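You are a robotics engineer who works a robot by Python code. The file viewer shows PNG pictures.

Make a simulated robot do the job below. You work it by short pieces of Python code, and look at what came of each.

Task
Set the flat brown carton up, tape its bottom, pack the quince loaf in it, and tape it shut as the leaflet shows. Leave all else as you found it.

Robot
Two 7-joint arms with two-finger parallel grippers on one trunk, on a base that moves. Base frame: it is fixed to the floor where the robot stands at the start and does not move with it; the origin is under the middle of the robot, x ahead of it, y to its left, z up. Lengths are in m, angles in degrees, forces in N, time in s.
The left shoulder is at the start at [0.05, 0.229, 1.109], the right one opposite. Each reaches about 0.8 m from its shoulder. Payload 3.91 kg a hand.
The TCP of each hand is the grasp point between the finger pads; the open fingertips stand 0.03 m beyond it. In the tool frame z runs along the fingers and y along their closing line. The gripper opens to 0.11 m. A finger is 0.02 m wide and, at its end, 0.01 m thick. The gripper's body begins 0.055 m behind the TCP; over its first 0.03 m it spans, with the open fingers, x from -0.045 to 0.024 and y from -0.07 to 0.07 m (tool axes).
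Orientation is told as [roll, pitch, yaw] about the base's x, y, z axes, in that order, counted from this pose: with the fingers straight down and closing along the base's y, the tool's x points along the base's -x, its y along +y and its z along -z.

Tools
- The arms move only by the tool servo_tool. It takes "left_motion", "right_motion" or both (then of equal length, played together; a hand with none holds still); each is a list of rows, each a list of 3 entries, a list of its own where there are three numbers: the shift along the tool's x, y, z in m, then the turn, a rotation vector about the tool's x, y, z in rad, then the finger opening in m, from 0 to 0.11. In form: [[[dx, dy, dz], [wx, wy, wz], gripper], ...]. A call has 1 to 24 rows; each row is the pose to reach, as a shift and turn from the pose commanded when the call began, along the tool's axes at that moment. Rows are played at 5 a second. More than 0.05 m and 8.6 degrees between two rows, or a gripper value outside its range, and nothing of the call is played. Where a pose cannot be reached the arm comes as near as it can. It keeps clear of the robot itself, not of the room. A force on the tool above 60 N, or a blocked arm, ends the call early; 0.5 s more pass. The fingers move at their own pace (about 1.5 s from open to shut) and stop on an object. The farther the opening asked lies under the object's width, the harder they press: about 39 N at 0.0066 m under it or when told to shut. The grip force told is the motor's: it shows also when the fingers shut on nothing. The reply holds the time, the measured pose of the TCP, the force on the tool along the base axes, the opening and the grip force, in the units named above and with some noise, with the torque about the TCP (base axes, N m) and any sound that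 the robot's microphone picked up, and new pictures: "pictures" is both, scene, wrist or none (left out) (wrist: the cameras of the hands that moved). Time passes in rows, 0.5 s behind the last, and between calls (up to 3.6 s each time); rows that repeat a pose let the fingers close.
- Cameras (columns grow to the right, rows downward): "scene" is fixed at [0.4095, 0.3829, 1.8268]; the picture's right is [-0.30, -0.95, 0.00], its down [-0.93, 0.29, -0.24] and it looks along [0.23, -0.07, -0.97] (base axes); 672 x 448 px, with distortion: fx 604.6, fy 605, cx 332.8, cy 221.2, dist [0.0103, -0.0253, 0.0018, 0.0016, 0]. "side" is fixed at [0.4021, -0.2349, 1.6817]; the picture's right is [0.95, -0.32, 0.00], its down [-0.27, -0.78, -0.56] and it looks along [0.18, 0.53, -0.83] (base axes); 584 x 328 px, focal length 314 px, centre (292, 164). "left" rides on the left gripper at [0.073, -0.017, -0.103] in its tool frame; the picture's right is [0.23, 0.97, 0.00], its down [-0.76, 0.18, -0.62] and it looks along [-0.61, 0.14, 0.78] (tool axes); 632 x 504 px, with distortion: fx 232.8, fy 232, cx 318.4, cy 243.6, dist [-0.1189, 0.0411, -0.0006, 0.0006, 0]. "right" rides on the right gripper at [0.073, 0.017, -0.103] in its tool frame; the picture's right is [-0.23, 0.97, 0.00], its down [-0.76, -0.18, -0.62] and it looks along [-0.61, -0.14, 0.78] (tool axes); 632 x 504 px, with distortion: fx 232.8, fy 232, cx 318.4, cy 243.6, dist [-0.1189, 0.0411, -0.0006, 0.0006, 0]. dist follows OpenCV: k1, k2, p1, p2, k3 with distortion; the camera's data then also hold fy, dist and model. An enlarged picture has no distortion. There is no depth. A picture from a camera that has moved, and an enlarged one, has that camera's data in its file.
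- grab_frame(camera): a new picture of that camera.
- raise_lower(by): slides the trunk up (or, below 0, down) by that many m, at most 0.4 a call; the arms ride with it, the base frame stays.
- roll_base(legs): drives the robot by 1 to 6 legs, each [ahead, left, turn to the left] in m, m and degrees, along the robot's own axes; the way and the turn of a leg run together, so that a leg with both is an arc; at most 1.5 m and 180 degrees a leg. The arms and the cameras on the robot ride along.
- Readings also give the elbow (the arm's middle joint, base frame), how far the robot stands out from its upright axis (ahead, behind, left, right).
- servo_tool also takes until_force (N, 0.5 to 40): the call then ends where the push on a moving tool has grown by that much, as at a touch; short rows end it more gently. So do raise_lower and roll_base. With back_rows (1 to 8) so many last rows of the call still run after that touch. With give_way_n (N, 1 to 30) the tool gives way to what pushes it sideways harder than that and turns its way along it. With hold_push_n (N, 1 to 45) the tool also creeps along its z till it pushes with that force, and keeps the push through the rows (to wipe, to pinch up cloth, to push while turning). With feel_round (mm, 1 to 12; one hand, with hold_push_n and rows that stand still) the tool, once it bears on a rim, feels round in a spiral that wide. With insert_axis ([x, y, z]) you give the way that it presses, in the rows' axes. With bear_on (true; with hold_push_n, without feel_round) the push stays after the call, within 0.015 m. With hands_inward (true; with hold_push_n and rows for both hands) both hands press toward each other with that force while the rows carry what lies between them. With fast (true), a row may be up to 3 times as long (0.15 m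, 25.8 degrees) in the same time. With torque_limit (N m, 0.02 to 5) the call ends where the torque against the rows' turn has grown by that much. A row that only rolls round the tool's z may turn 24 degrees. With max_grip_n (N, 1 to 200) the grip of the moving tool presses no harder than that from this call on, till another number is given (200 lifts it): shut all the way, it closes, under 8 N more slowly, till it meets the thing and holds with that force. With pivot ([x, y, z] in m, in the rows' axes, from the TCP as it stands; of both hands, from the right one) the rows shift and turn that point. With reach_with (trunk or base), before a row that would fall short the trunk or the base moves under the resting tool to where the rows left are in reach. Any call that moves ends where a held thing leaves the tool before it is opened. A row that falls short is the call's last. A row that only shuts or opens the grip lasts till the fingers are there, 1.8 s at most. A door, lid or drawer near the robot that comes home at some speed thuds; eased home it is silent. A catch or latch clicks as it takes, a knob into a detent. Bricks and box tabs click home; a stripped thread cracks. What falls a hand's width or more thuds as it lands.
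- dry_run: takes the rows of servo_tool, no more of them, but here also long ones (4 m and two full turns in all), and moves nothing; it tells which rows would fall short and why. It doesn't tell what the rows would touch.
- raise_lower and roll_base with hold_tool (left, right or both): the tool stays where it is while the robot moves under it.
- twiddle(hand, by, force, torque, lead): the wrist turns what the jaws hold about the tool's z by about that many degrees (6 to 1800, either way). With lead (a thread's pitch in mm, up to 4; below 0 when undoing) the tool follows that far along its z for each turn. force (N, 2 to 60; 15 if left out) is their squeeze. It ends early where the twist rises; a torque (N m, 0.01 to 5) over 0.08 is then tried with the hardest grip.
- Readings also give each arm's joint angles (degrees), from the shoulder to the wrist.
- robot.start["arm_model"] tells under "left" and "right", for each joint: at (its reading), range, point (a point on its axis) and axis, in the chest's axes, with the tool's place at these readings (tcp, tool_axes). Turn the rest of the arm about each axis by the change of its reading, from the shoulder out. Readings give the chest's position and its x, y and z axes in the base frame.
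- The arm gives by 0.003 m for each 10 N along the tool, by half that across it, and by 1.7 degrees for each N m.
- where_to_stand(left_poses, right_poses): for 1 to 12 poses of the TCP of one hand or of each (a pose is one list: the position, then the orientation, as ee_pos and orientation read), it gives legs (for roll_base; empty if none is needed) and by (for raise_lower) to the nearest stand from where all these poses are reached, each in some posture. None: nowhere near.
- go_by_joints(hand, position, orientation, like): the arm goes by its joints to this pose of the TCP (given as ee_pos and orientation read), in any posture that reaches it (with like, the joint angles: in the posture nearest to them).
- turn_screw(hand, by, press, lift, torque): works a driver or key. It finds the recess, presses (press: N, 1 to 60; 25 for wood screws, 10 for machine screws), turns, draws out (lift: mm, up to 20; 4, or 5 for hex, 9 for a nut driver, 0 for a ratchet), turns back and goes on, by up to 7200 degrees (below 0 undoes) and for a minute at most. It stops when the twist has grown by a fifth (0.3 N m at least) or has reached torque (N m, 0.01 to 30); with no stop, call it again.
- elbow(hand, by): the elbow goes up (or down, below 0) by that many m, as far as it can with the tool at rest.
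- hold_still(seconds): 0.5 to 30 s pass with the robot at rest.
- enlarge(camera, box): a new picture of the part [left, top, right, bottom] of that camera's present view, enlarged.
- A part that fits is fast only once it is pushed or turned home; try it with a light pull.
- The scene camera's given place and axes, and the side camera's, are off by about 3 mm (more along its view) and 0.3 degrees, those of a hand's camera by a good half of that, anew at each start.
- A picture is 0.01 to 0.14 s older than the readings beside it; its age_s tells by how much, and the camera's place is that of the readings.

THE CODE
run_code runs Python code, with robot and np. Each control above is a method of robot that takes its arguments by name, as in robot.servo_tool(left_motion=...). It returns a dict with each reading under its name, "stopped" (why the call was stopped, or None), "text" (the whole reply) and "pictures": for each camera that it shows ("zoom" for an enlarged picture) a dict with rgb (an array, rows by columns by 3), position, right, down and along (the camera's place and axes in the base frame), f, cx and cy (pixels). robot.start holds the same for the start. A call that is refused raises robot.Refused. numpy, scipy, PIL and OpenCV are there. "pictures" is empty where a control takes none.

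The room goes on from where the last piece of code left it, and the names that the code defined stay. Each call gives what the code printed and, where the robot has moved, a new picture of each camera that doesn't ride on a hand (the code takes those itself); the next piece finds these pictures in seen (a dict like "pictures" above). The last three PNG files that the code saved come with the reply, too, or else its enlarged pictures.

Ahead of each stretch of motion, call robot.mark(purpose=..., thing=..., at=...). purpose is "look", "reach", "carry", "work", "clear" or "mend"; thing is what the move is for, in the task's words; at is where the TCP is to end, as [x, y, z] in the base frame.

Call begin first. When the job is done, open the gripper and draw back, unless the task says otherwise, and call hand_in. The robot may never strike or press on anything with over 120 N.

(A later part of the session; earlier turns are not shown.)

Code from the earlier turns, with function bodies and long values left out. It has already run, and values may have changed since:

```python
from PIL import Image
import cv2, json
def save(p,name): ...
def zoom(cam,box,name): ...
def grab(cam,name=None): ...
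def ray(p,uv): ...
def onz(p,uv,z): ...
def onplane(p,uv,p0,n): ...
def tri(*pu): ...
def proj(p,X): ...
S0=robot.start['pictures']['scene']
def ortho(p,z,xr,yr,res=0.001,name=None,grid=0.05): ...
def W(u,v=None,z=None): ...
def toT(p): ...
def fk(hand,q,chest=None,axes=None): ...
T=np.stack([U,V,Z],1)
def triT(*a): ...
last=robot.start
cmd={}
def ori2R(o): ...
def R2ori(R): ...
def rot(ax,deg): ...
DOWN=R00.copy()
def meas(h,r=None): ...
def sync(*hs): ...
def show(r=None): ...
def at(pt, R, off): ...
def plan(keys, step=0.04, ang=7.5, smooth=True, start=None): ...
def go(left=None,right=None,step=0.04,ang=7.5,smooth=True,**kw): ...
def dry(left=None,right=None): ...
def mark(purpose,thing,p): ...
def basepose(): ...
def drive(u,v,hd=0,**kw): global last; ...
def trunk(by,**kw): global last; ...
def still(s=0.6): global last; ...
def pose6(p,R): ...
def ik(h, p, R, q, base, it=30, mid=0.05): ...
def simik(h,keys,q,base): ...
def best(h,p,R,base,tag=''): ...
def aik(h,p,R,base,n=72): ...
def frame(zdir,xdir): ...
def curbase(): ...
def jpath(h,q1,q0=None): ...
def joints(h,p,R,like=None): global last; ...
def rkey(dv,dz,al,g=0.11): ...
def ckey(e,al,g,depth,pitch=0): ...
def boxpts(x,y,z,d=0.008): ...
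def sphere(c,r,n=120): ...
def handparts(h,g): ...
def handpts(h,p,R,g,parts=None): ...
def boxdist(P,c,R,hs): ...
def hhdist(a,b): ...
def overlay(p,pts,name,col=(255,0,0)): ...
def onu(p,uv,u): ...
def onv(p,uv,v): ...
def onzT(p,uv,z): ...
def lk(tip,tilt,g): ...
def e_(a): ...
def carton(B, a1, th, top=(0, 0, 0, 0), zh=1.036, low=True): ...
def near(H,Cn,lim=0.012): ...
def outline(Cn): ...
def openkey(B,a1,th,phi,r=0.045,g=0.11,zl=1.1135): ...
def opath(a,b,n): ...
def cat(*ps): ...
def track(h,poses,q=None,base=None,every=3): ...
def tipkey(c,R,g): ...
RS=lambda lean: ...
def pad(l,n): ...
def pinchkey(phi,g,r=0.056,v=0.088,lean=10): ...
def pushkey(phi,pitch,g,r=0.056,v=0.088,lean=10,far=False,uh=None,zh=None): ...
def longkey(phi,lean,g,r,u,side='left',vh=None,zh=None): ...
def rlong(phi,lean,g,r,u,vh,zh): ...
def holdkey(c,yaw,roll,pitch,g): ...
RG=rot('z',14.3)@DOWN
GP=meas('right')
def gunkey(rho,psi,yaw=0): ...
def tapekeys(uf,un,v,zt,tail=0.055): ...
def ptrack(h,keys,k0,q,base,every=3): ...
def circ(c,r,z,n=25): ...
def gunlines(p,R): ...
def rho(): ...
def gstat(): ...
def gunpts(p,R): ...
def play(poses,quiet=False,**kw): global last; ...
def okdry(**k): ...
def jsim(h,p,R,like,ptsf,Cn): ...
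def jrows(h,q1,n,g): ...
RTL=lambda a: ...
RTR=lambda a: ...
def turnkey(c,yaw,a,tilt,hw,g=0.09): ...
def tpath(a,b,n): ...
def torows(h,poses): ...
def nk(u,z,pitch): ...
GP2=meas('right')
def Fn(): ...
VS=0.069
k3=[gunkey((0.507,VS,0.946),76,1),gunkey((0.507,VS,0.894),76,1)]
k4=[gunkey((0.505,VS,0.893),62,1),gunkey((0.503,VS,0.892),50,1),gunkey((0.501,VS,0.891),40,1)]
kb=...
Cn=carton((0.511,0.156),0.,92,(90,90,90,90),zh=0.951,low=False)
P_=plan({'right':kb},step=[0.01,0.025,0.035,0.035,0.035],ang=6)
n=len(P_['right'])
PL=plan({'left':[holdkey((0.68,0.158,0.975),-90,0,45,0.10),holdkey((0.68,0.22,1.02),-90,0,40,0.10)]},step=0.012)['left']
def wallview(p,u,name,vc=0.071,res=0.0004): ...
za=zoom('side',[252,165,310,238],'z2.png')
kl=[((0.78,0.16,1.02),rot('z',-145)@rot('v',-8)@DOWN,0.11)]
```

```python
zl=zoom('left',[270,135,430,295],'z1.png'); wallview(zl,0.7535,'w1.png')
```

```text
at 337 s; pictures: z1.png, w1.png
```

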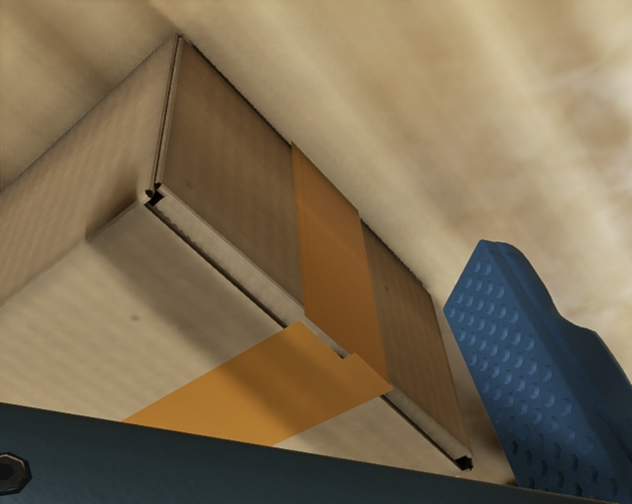

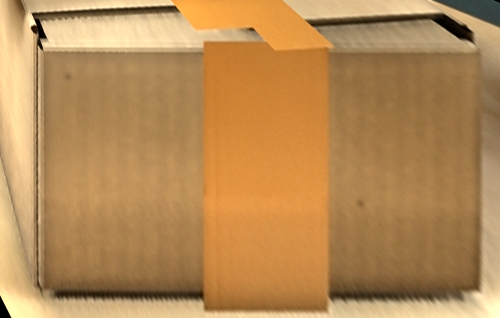

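```python
sync()
kl=[((0.70,0.23,1.05),rot('z',-110)@rot('v',-12)@DOWN,0.11),((0.57,0.36,1.06),rot('z',-70)@rot('v',-15)@DOWN,0.11)]
kr=[(GP2[0]+[-0.004,0.002,0.06],RG,0),(GP2[0]+[0,0,0.014],RG,0)]
if okdry(left=kl,right=kr):
    mark('carry','tape gun',GP2[0])
    go(left=kl,right=kr,step=0.03,quiet=True)
    go(right=[(GP2[0]+[0,0,-0.004],RG,0)],step=0.003,until_force=5)
    p,R=cmd['right']
    if abs(p[2]-GP2[0][2])<0.005:
        mark('clear','tape gun',(0.66,-0.40,1.04))
        go(right=[(p,R,0.048),(p,R,0.048)],quiet=True)
        go(right=[(p+[-0.005,0,0.07],R,0.055),((0.66,-0.40,1.04),R,0.09)],step=[0.02,0.03])
z1=zoom('scene',[300,70,560,320],'z1.png'); z2=zoom('side',[340,190,584,328],'z2.png')
S=grab('scene'); Image.fromarray(np.abs(S['rgb'].astype(int)-S0['rgb']).clip(0,85).astype(np.uint8)*3).save('diff.png')
```

```text
every row is in reach
  dev left [-0.0001  0.0017  0.0015] 0.4
t 341.9 stopped: stopped in row 6 (right hand): the force on the tool changed by as much as was asked; the commanded pose now lies on the row's line, as far along as the tool got
  left p [0.5696 0.3619 1.0615] ori [  0.4 -15.2 -70.3] F [-0.6 -0.9  0.4] M [-0.02 -0.02 -0.02] w 0.1097 g 0.0 q [85.5, 87.1, -71.1, 111.7, 105.7, -92.3, -43.6] elb [0.28 0.52 1.18]
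  right p [ 0.8008 -0.4032  0.9005] ori [-0.1 -0.1 14.5] F [-0.7 -0.6 -2.1] M [-0.14  0.24  0.  ] w 0.022 g 38.8 q [79.2, 36.6, -82.4, 43.9, 83.2, -84.4, -7.4] elb [ 0.5  -0.42  1.12]
   right joints allow a turn about the tool's z of : [180.0, -160.0]
   stops so far : 1
   stopped in row 6 (right hand) : the force on the tool changed by as much as was asked; the commanded pose now lies on the row's line, as far along as the tool got
t 345.3 stopped: None
  left p [0.5695 0.362  1.0615] ori [  0.4 -15.2 -70.3] F [-0.2  0.1  0.3] M [ 0.03 -0.03  0.01] w 0.1097 g 0.0 q [85.7, 87.0, -71.0, 111.7, 105.7, -92.5, -43.5] elb [0.28 0.52 1.17]
  right p [ 0.6593 -0.3992  1.04  ] ori [-0.1 -0.2 14.5] F [ 0.9  1.  -1.4] M [0.03 0.01 0.02] w 0.0897 g 0.1 q [88.6, 65.3, -77.2, 94.5, 90.3, -101.4, 14.7] elb [ 0.39 -0.53  1.17]
   right joints allow a turn about the tool's z of : [150.0, -180.0]
   stops so far : 1
at 345 s; pictures: scene, side, z1.png, z2.png, diff.png
```

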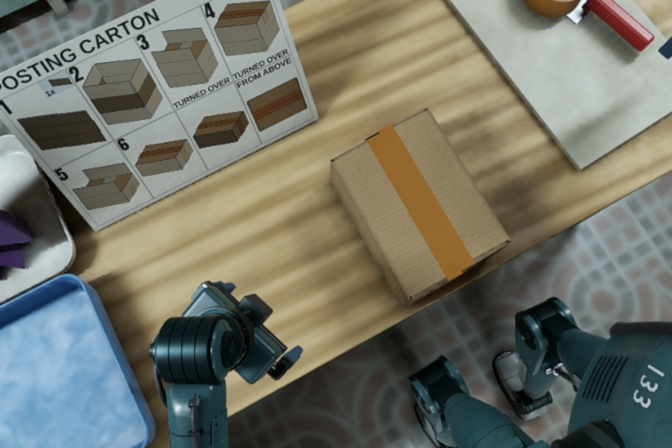

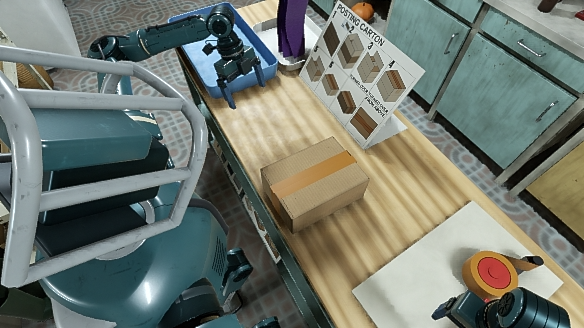

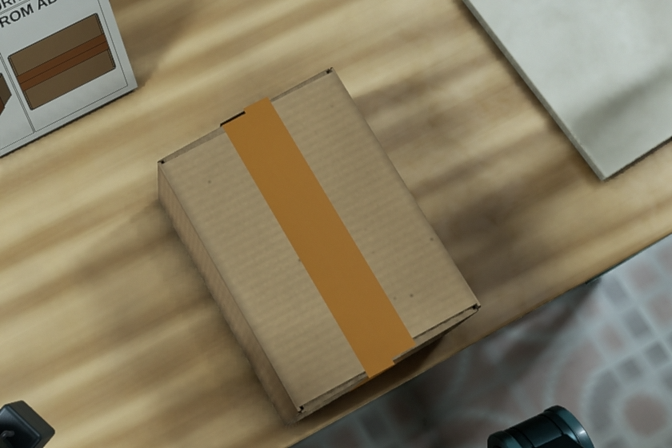

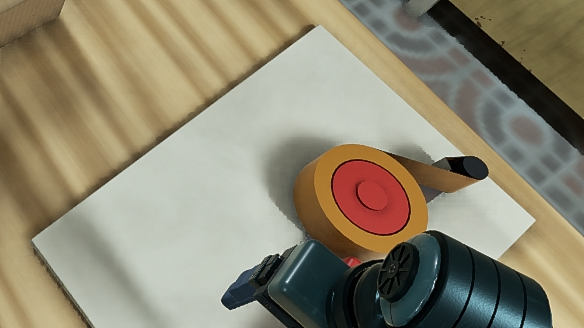

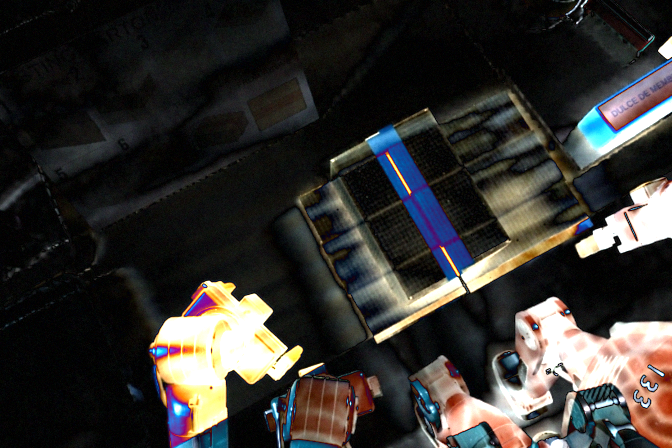

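Request:
hand_in()

```text
Handed in.
```

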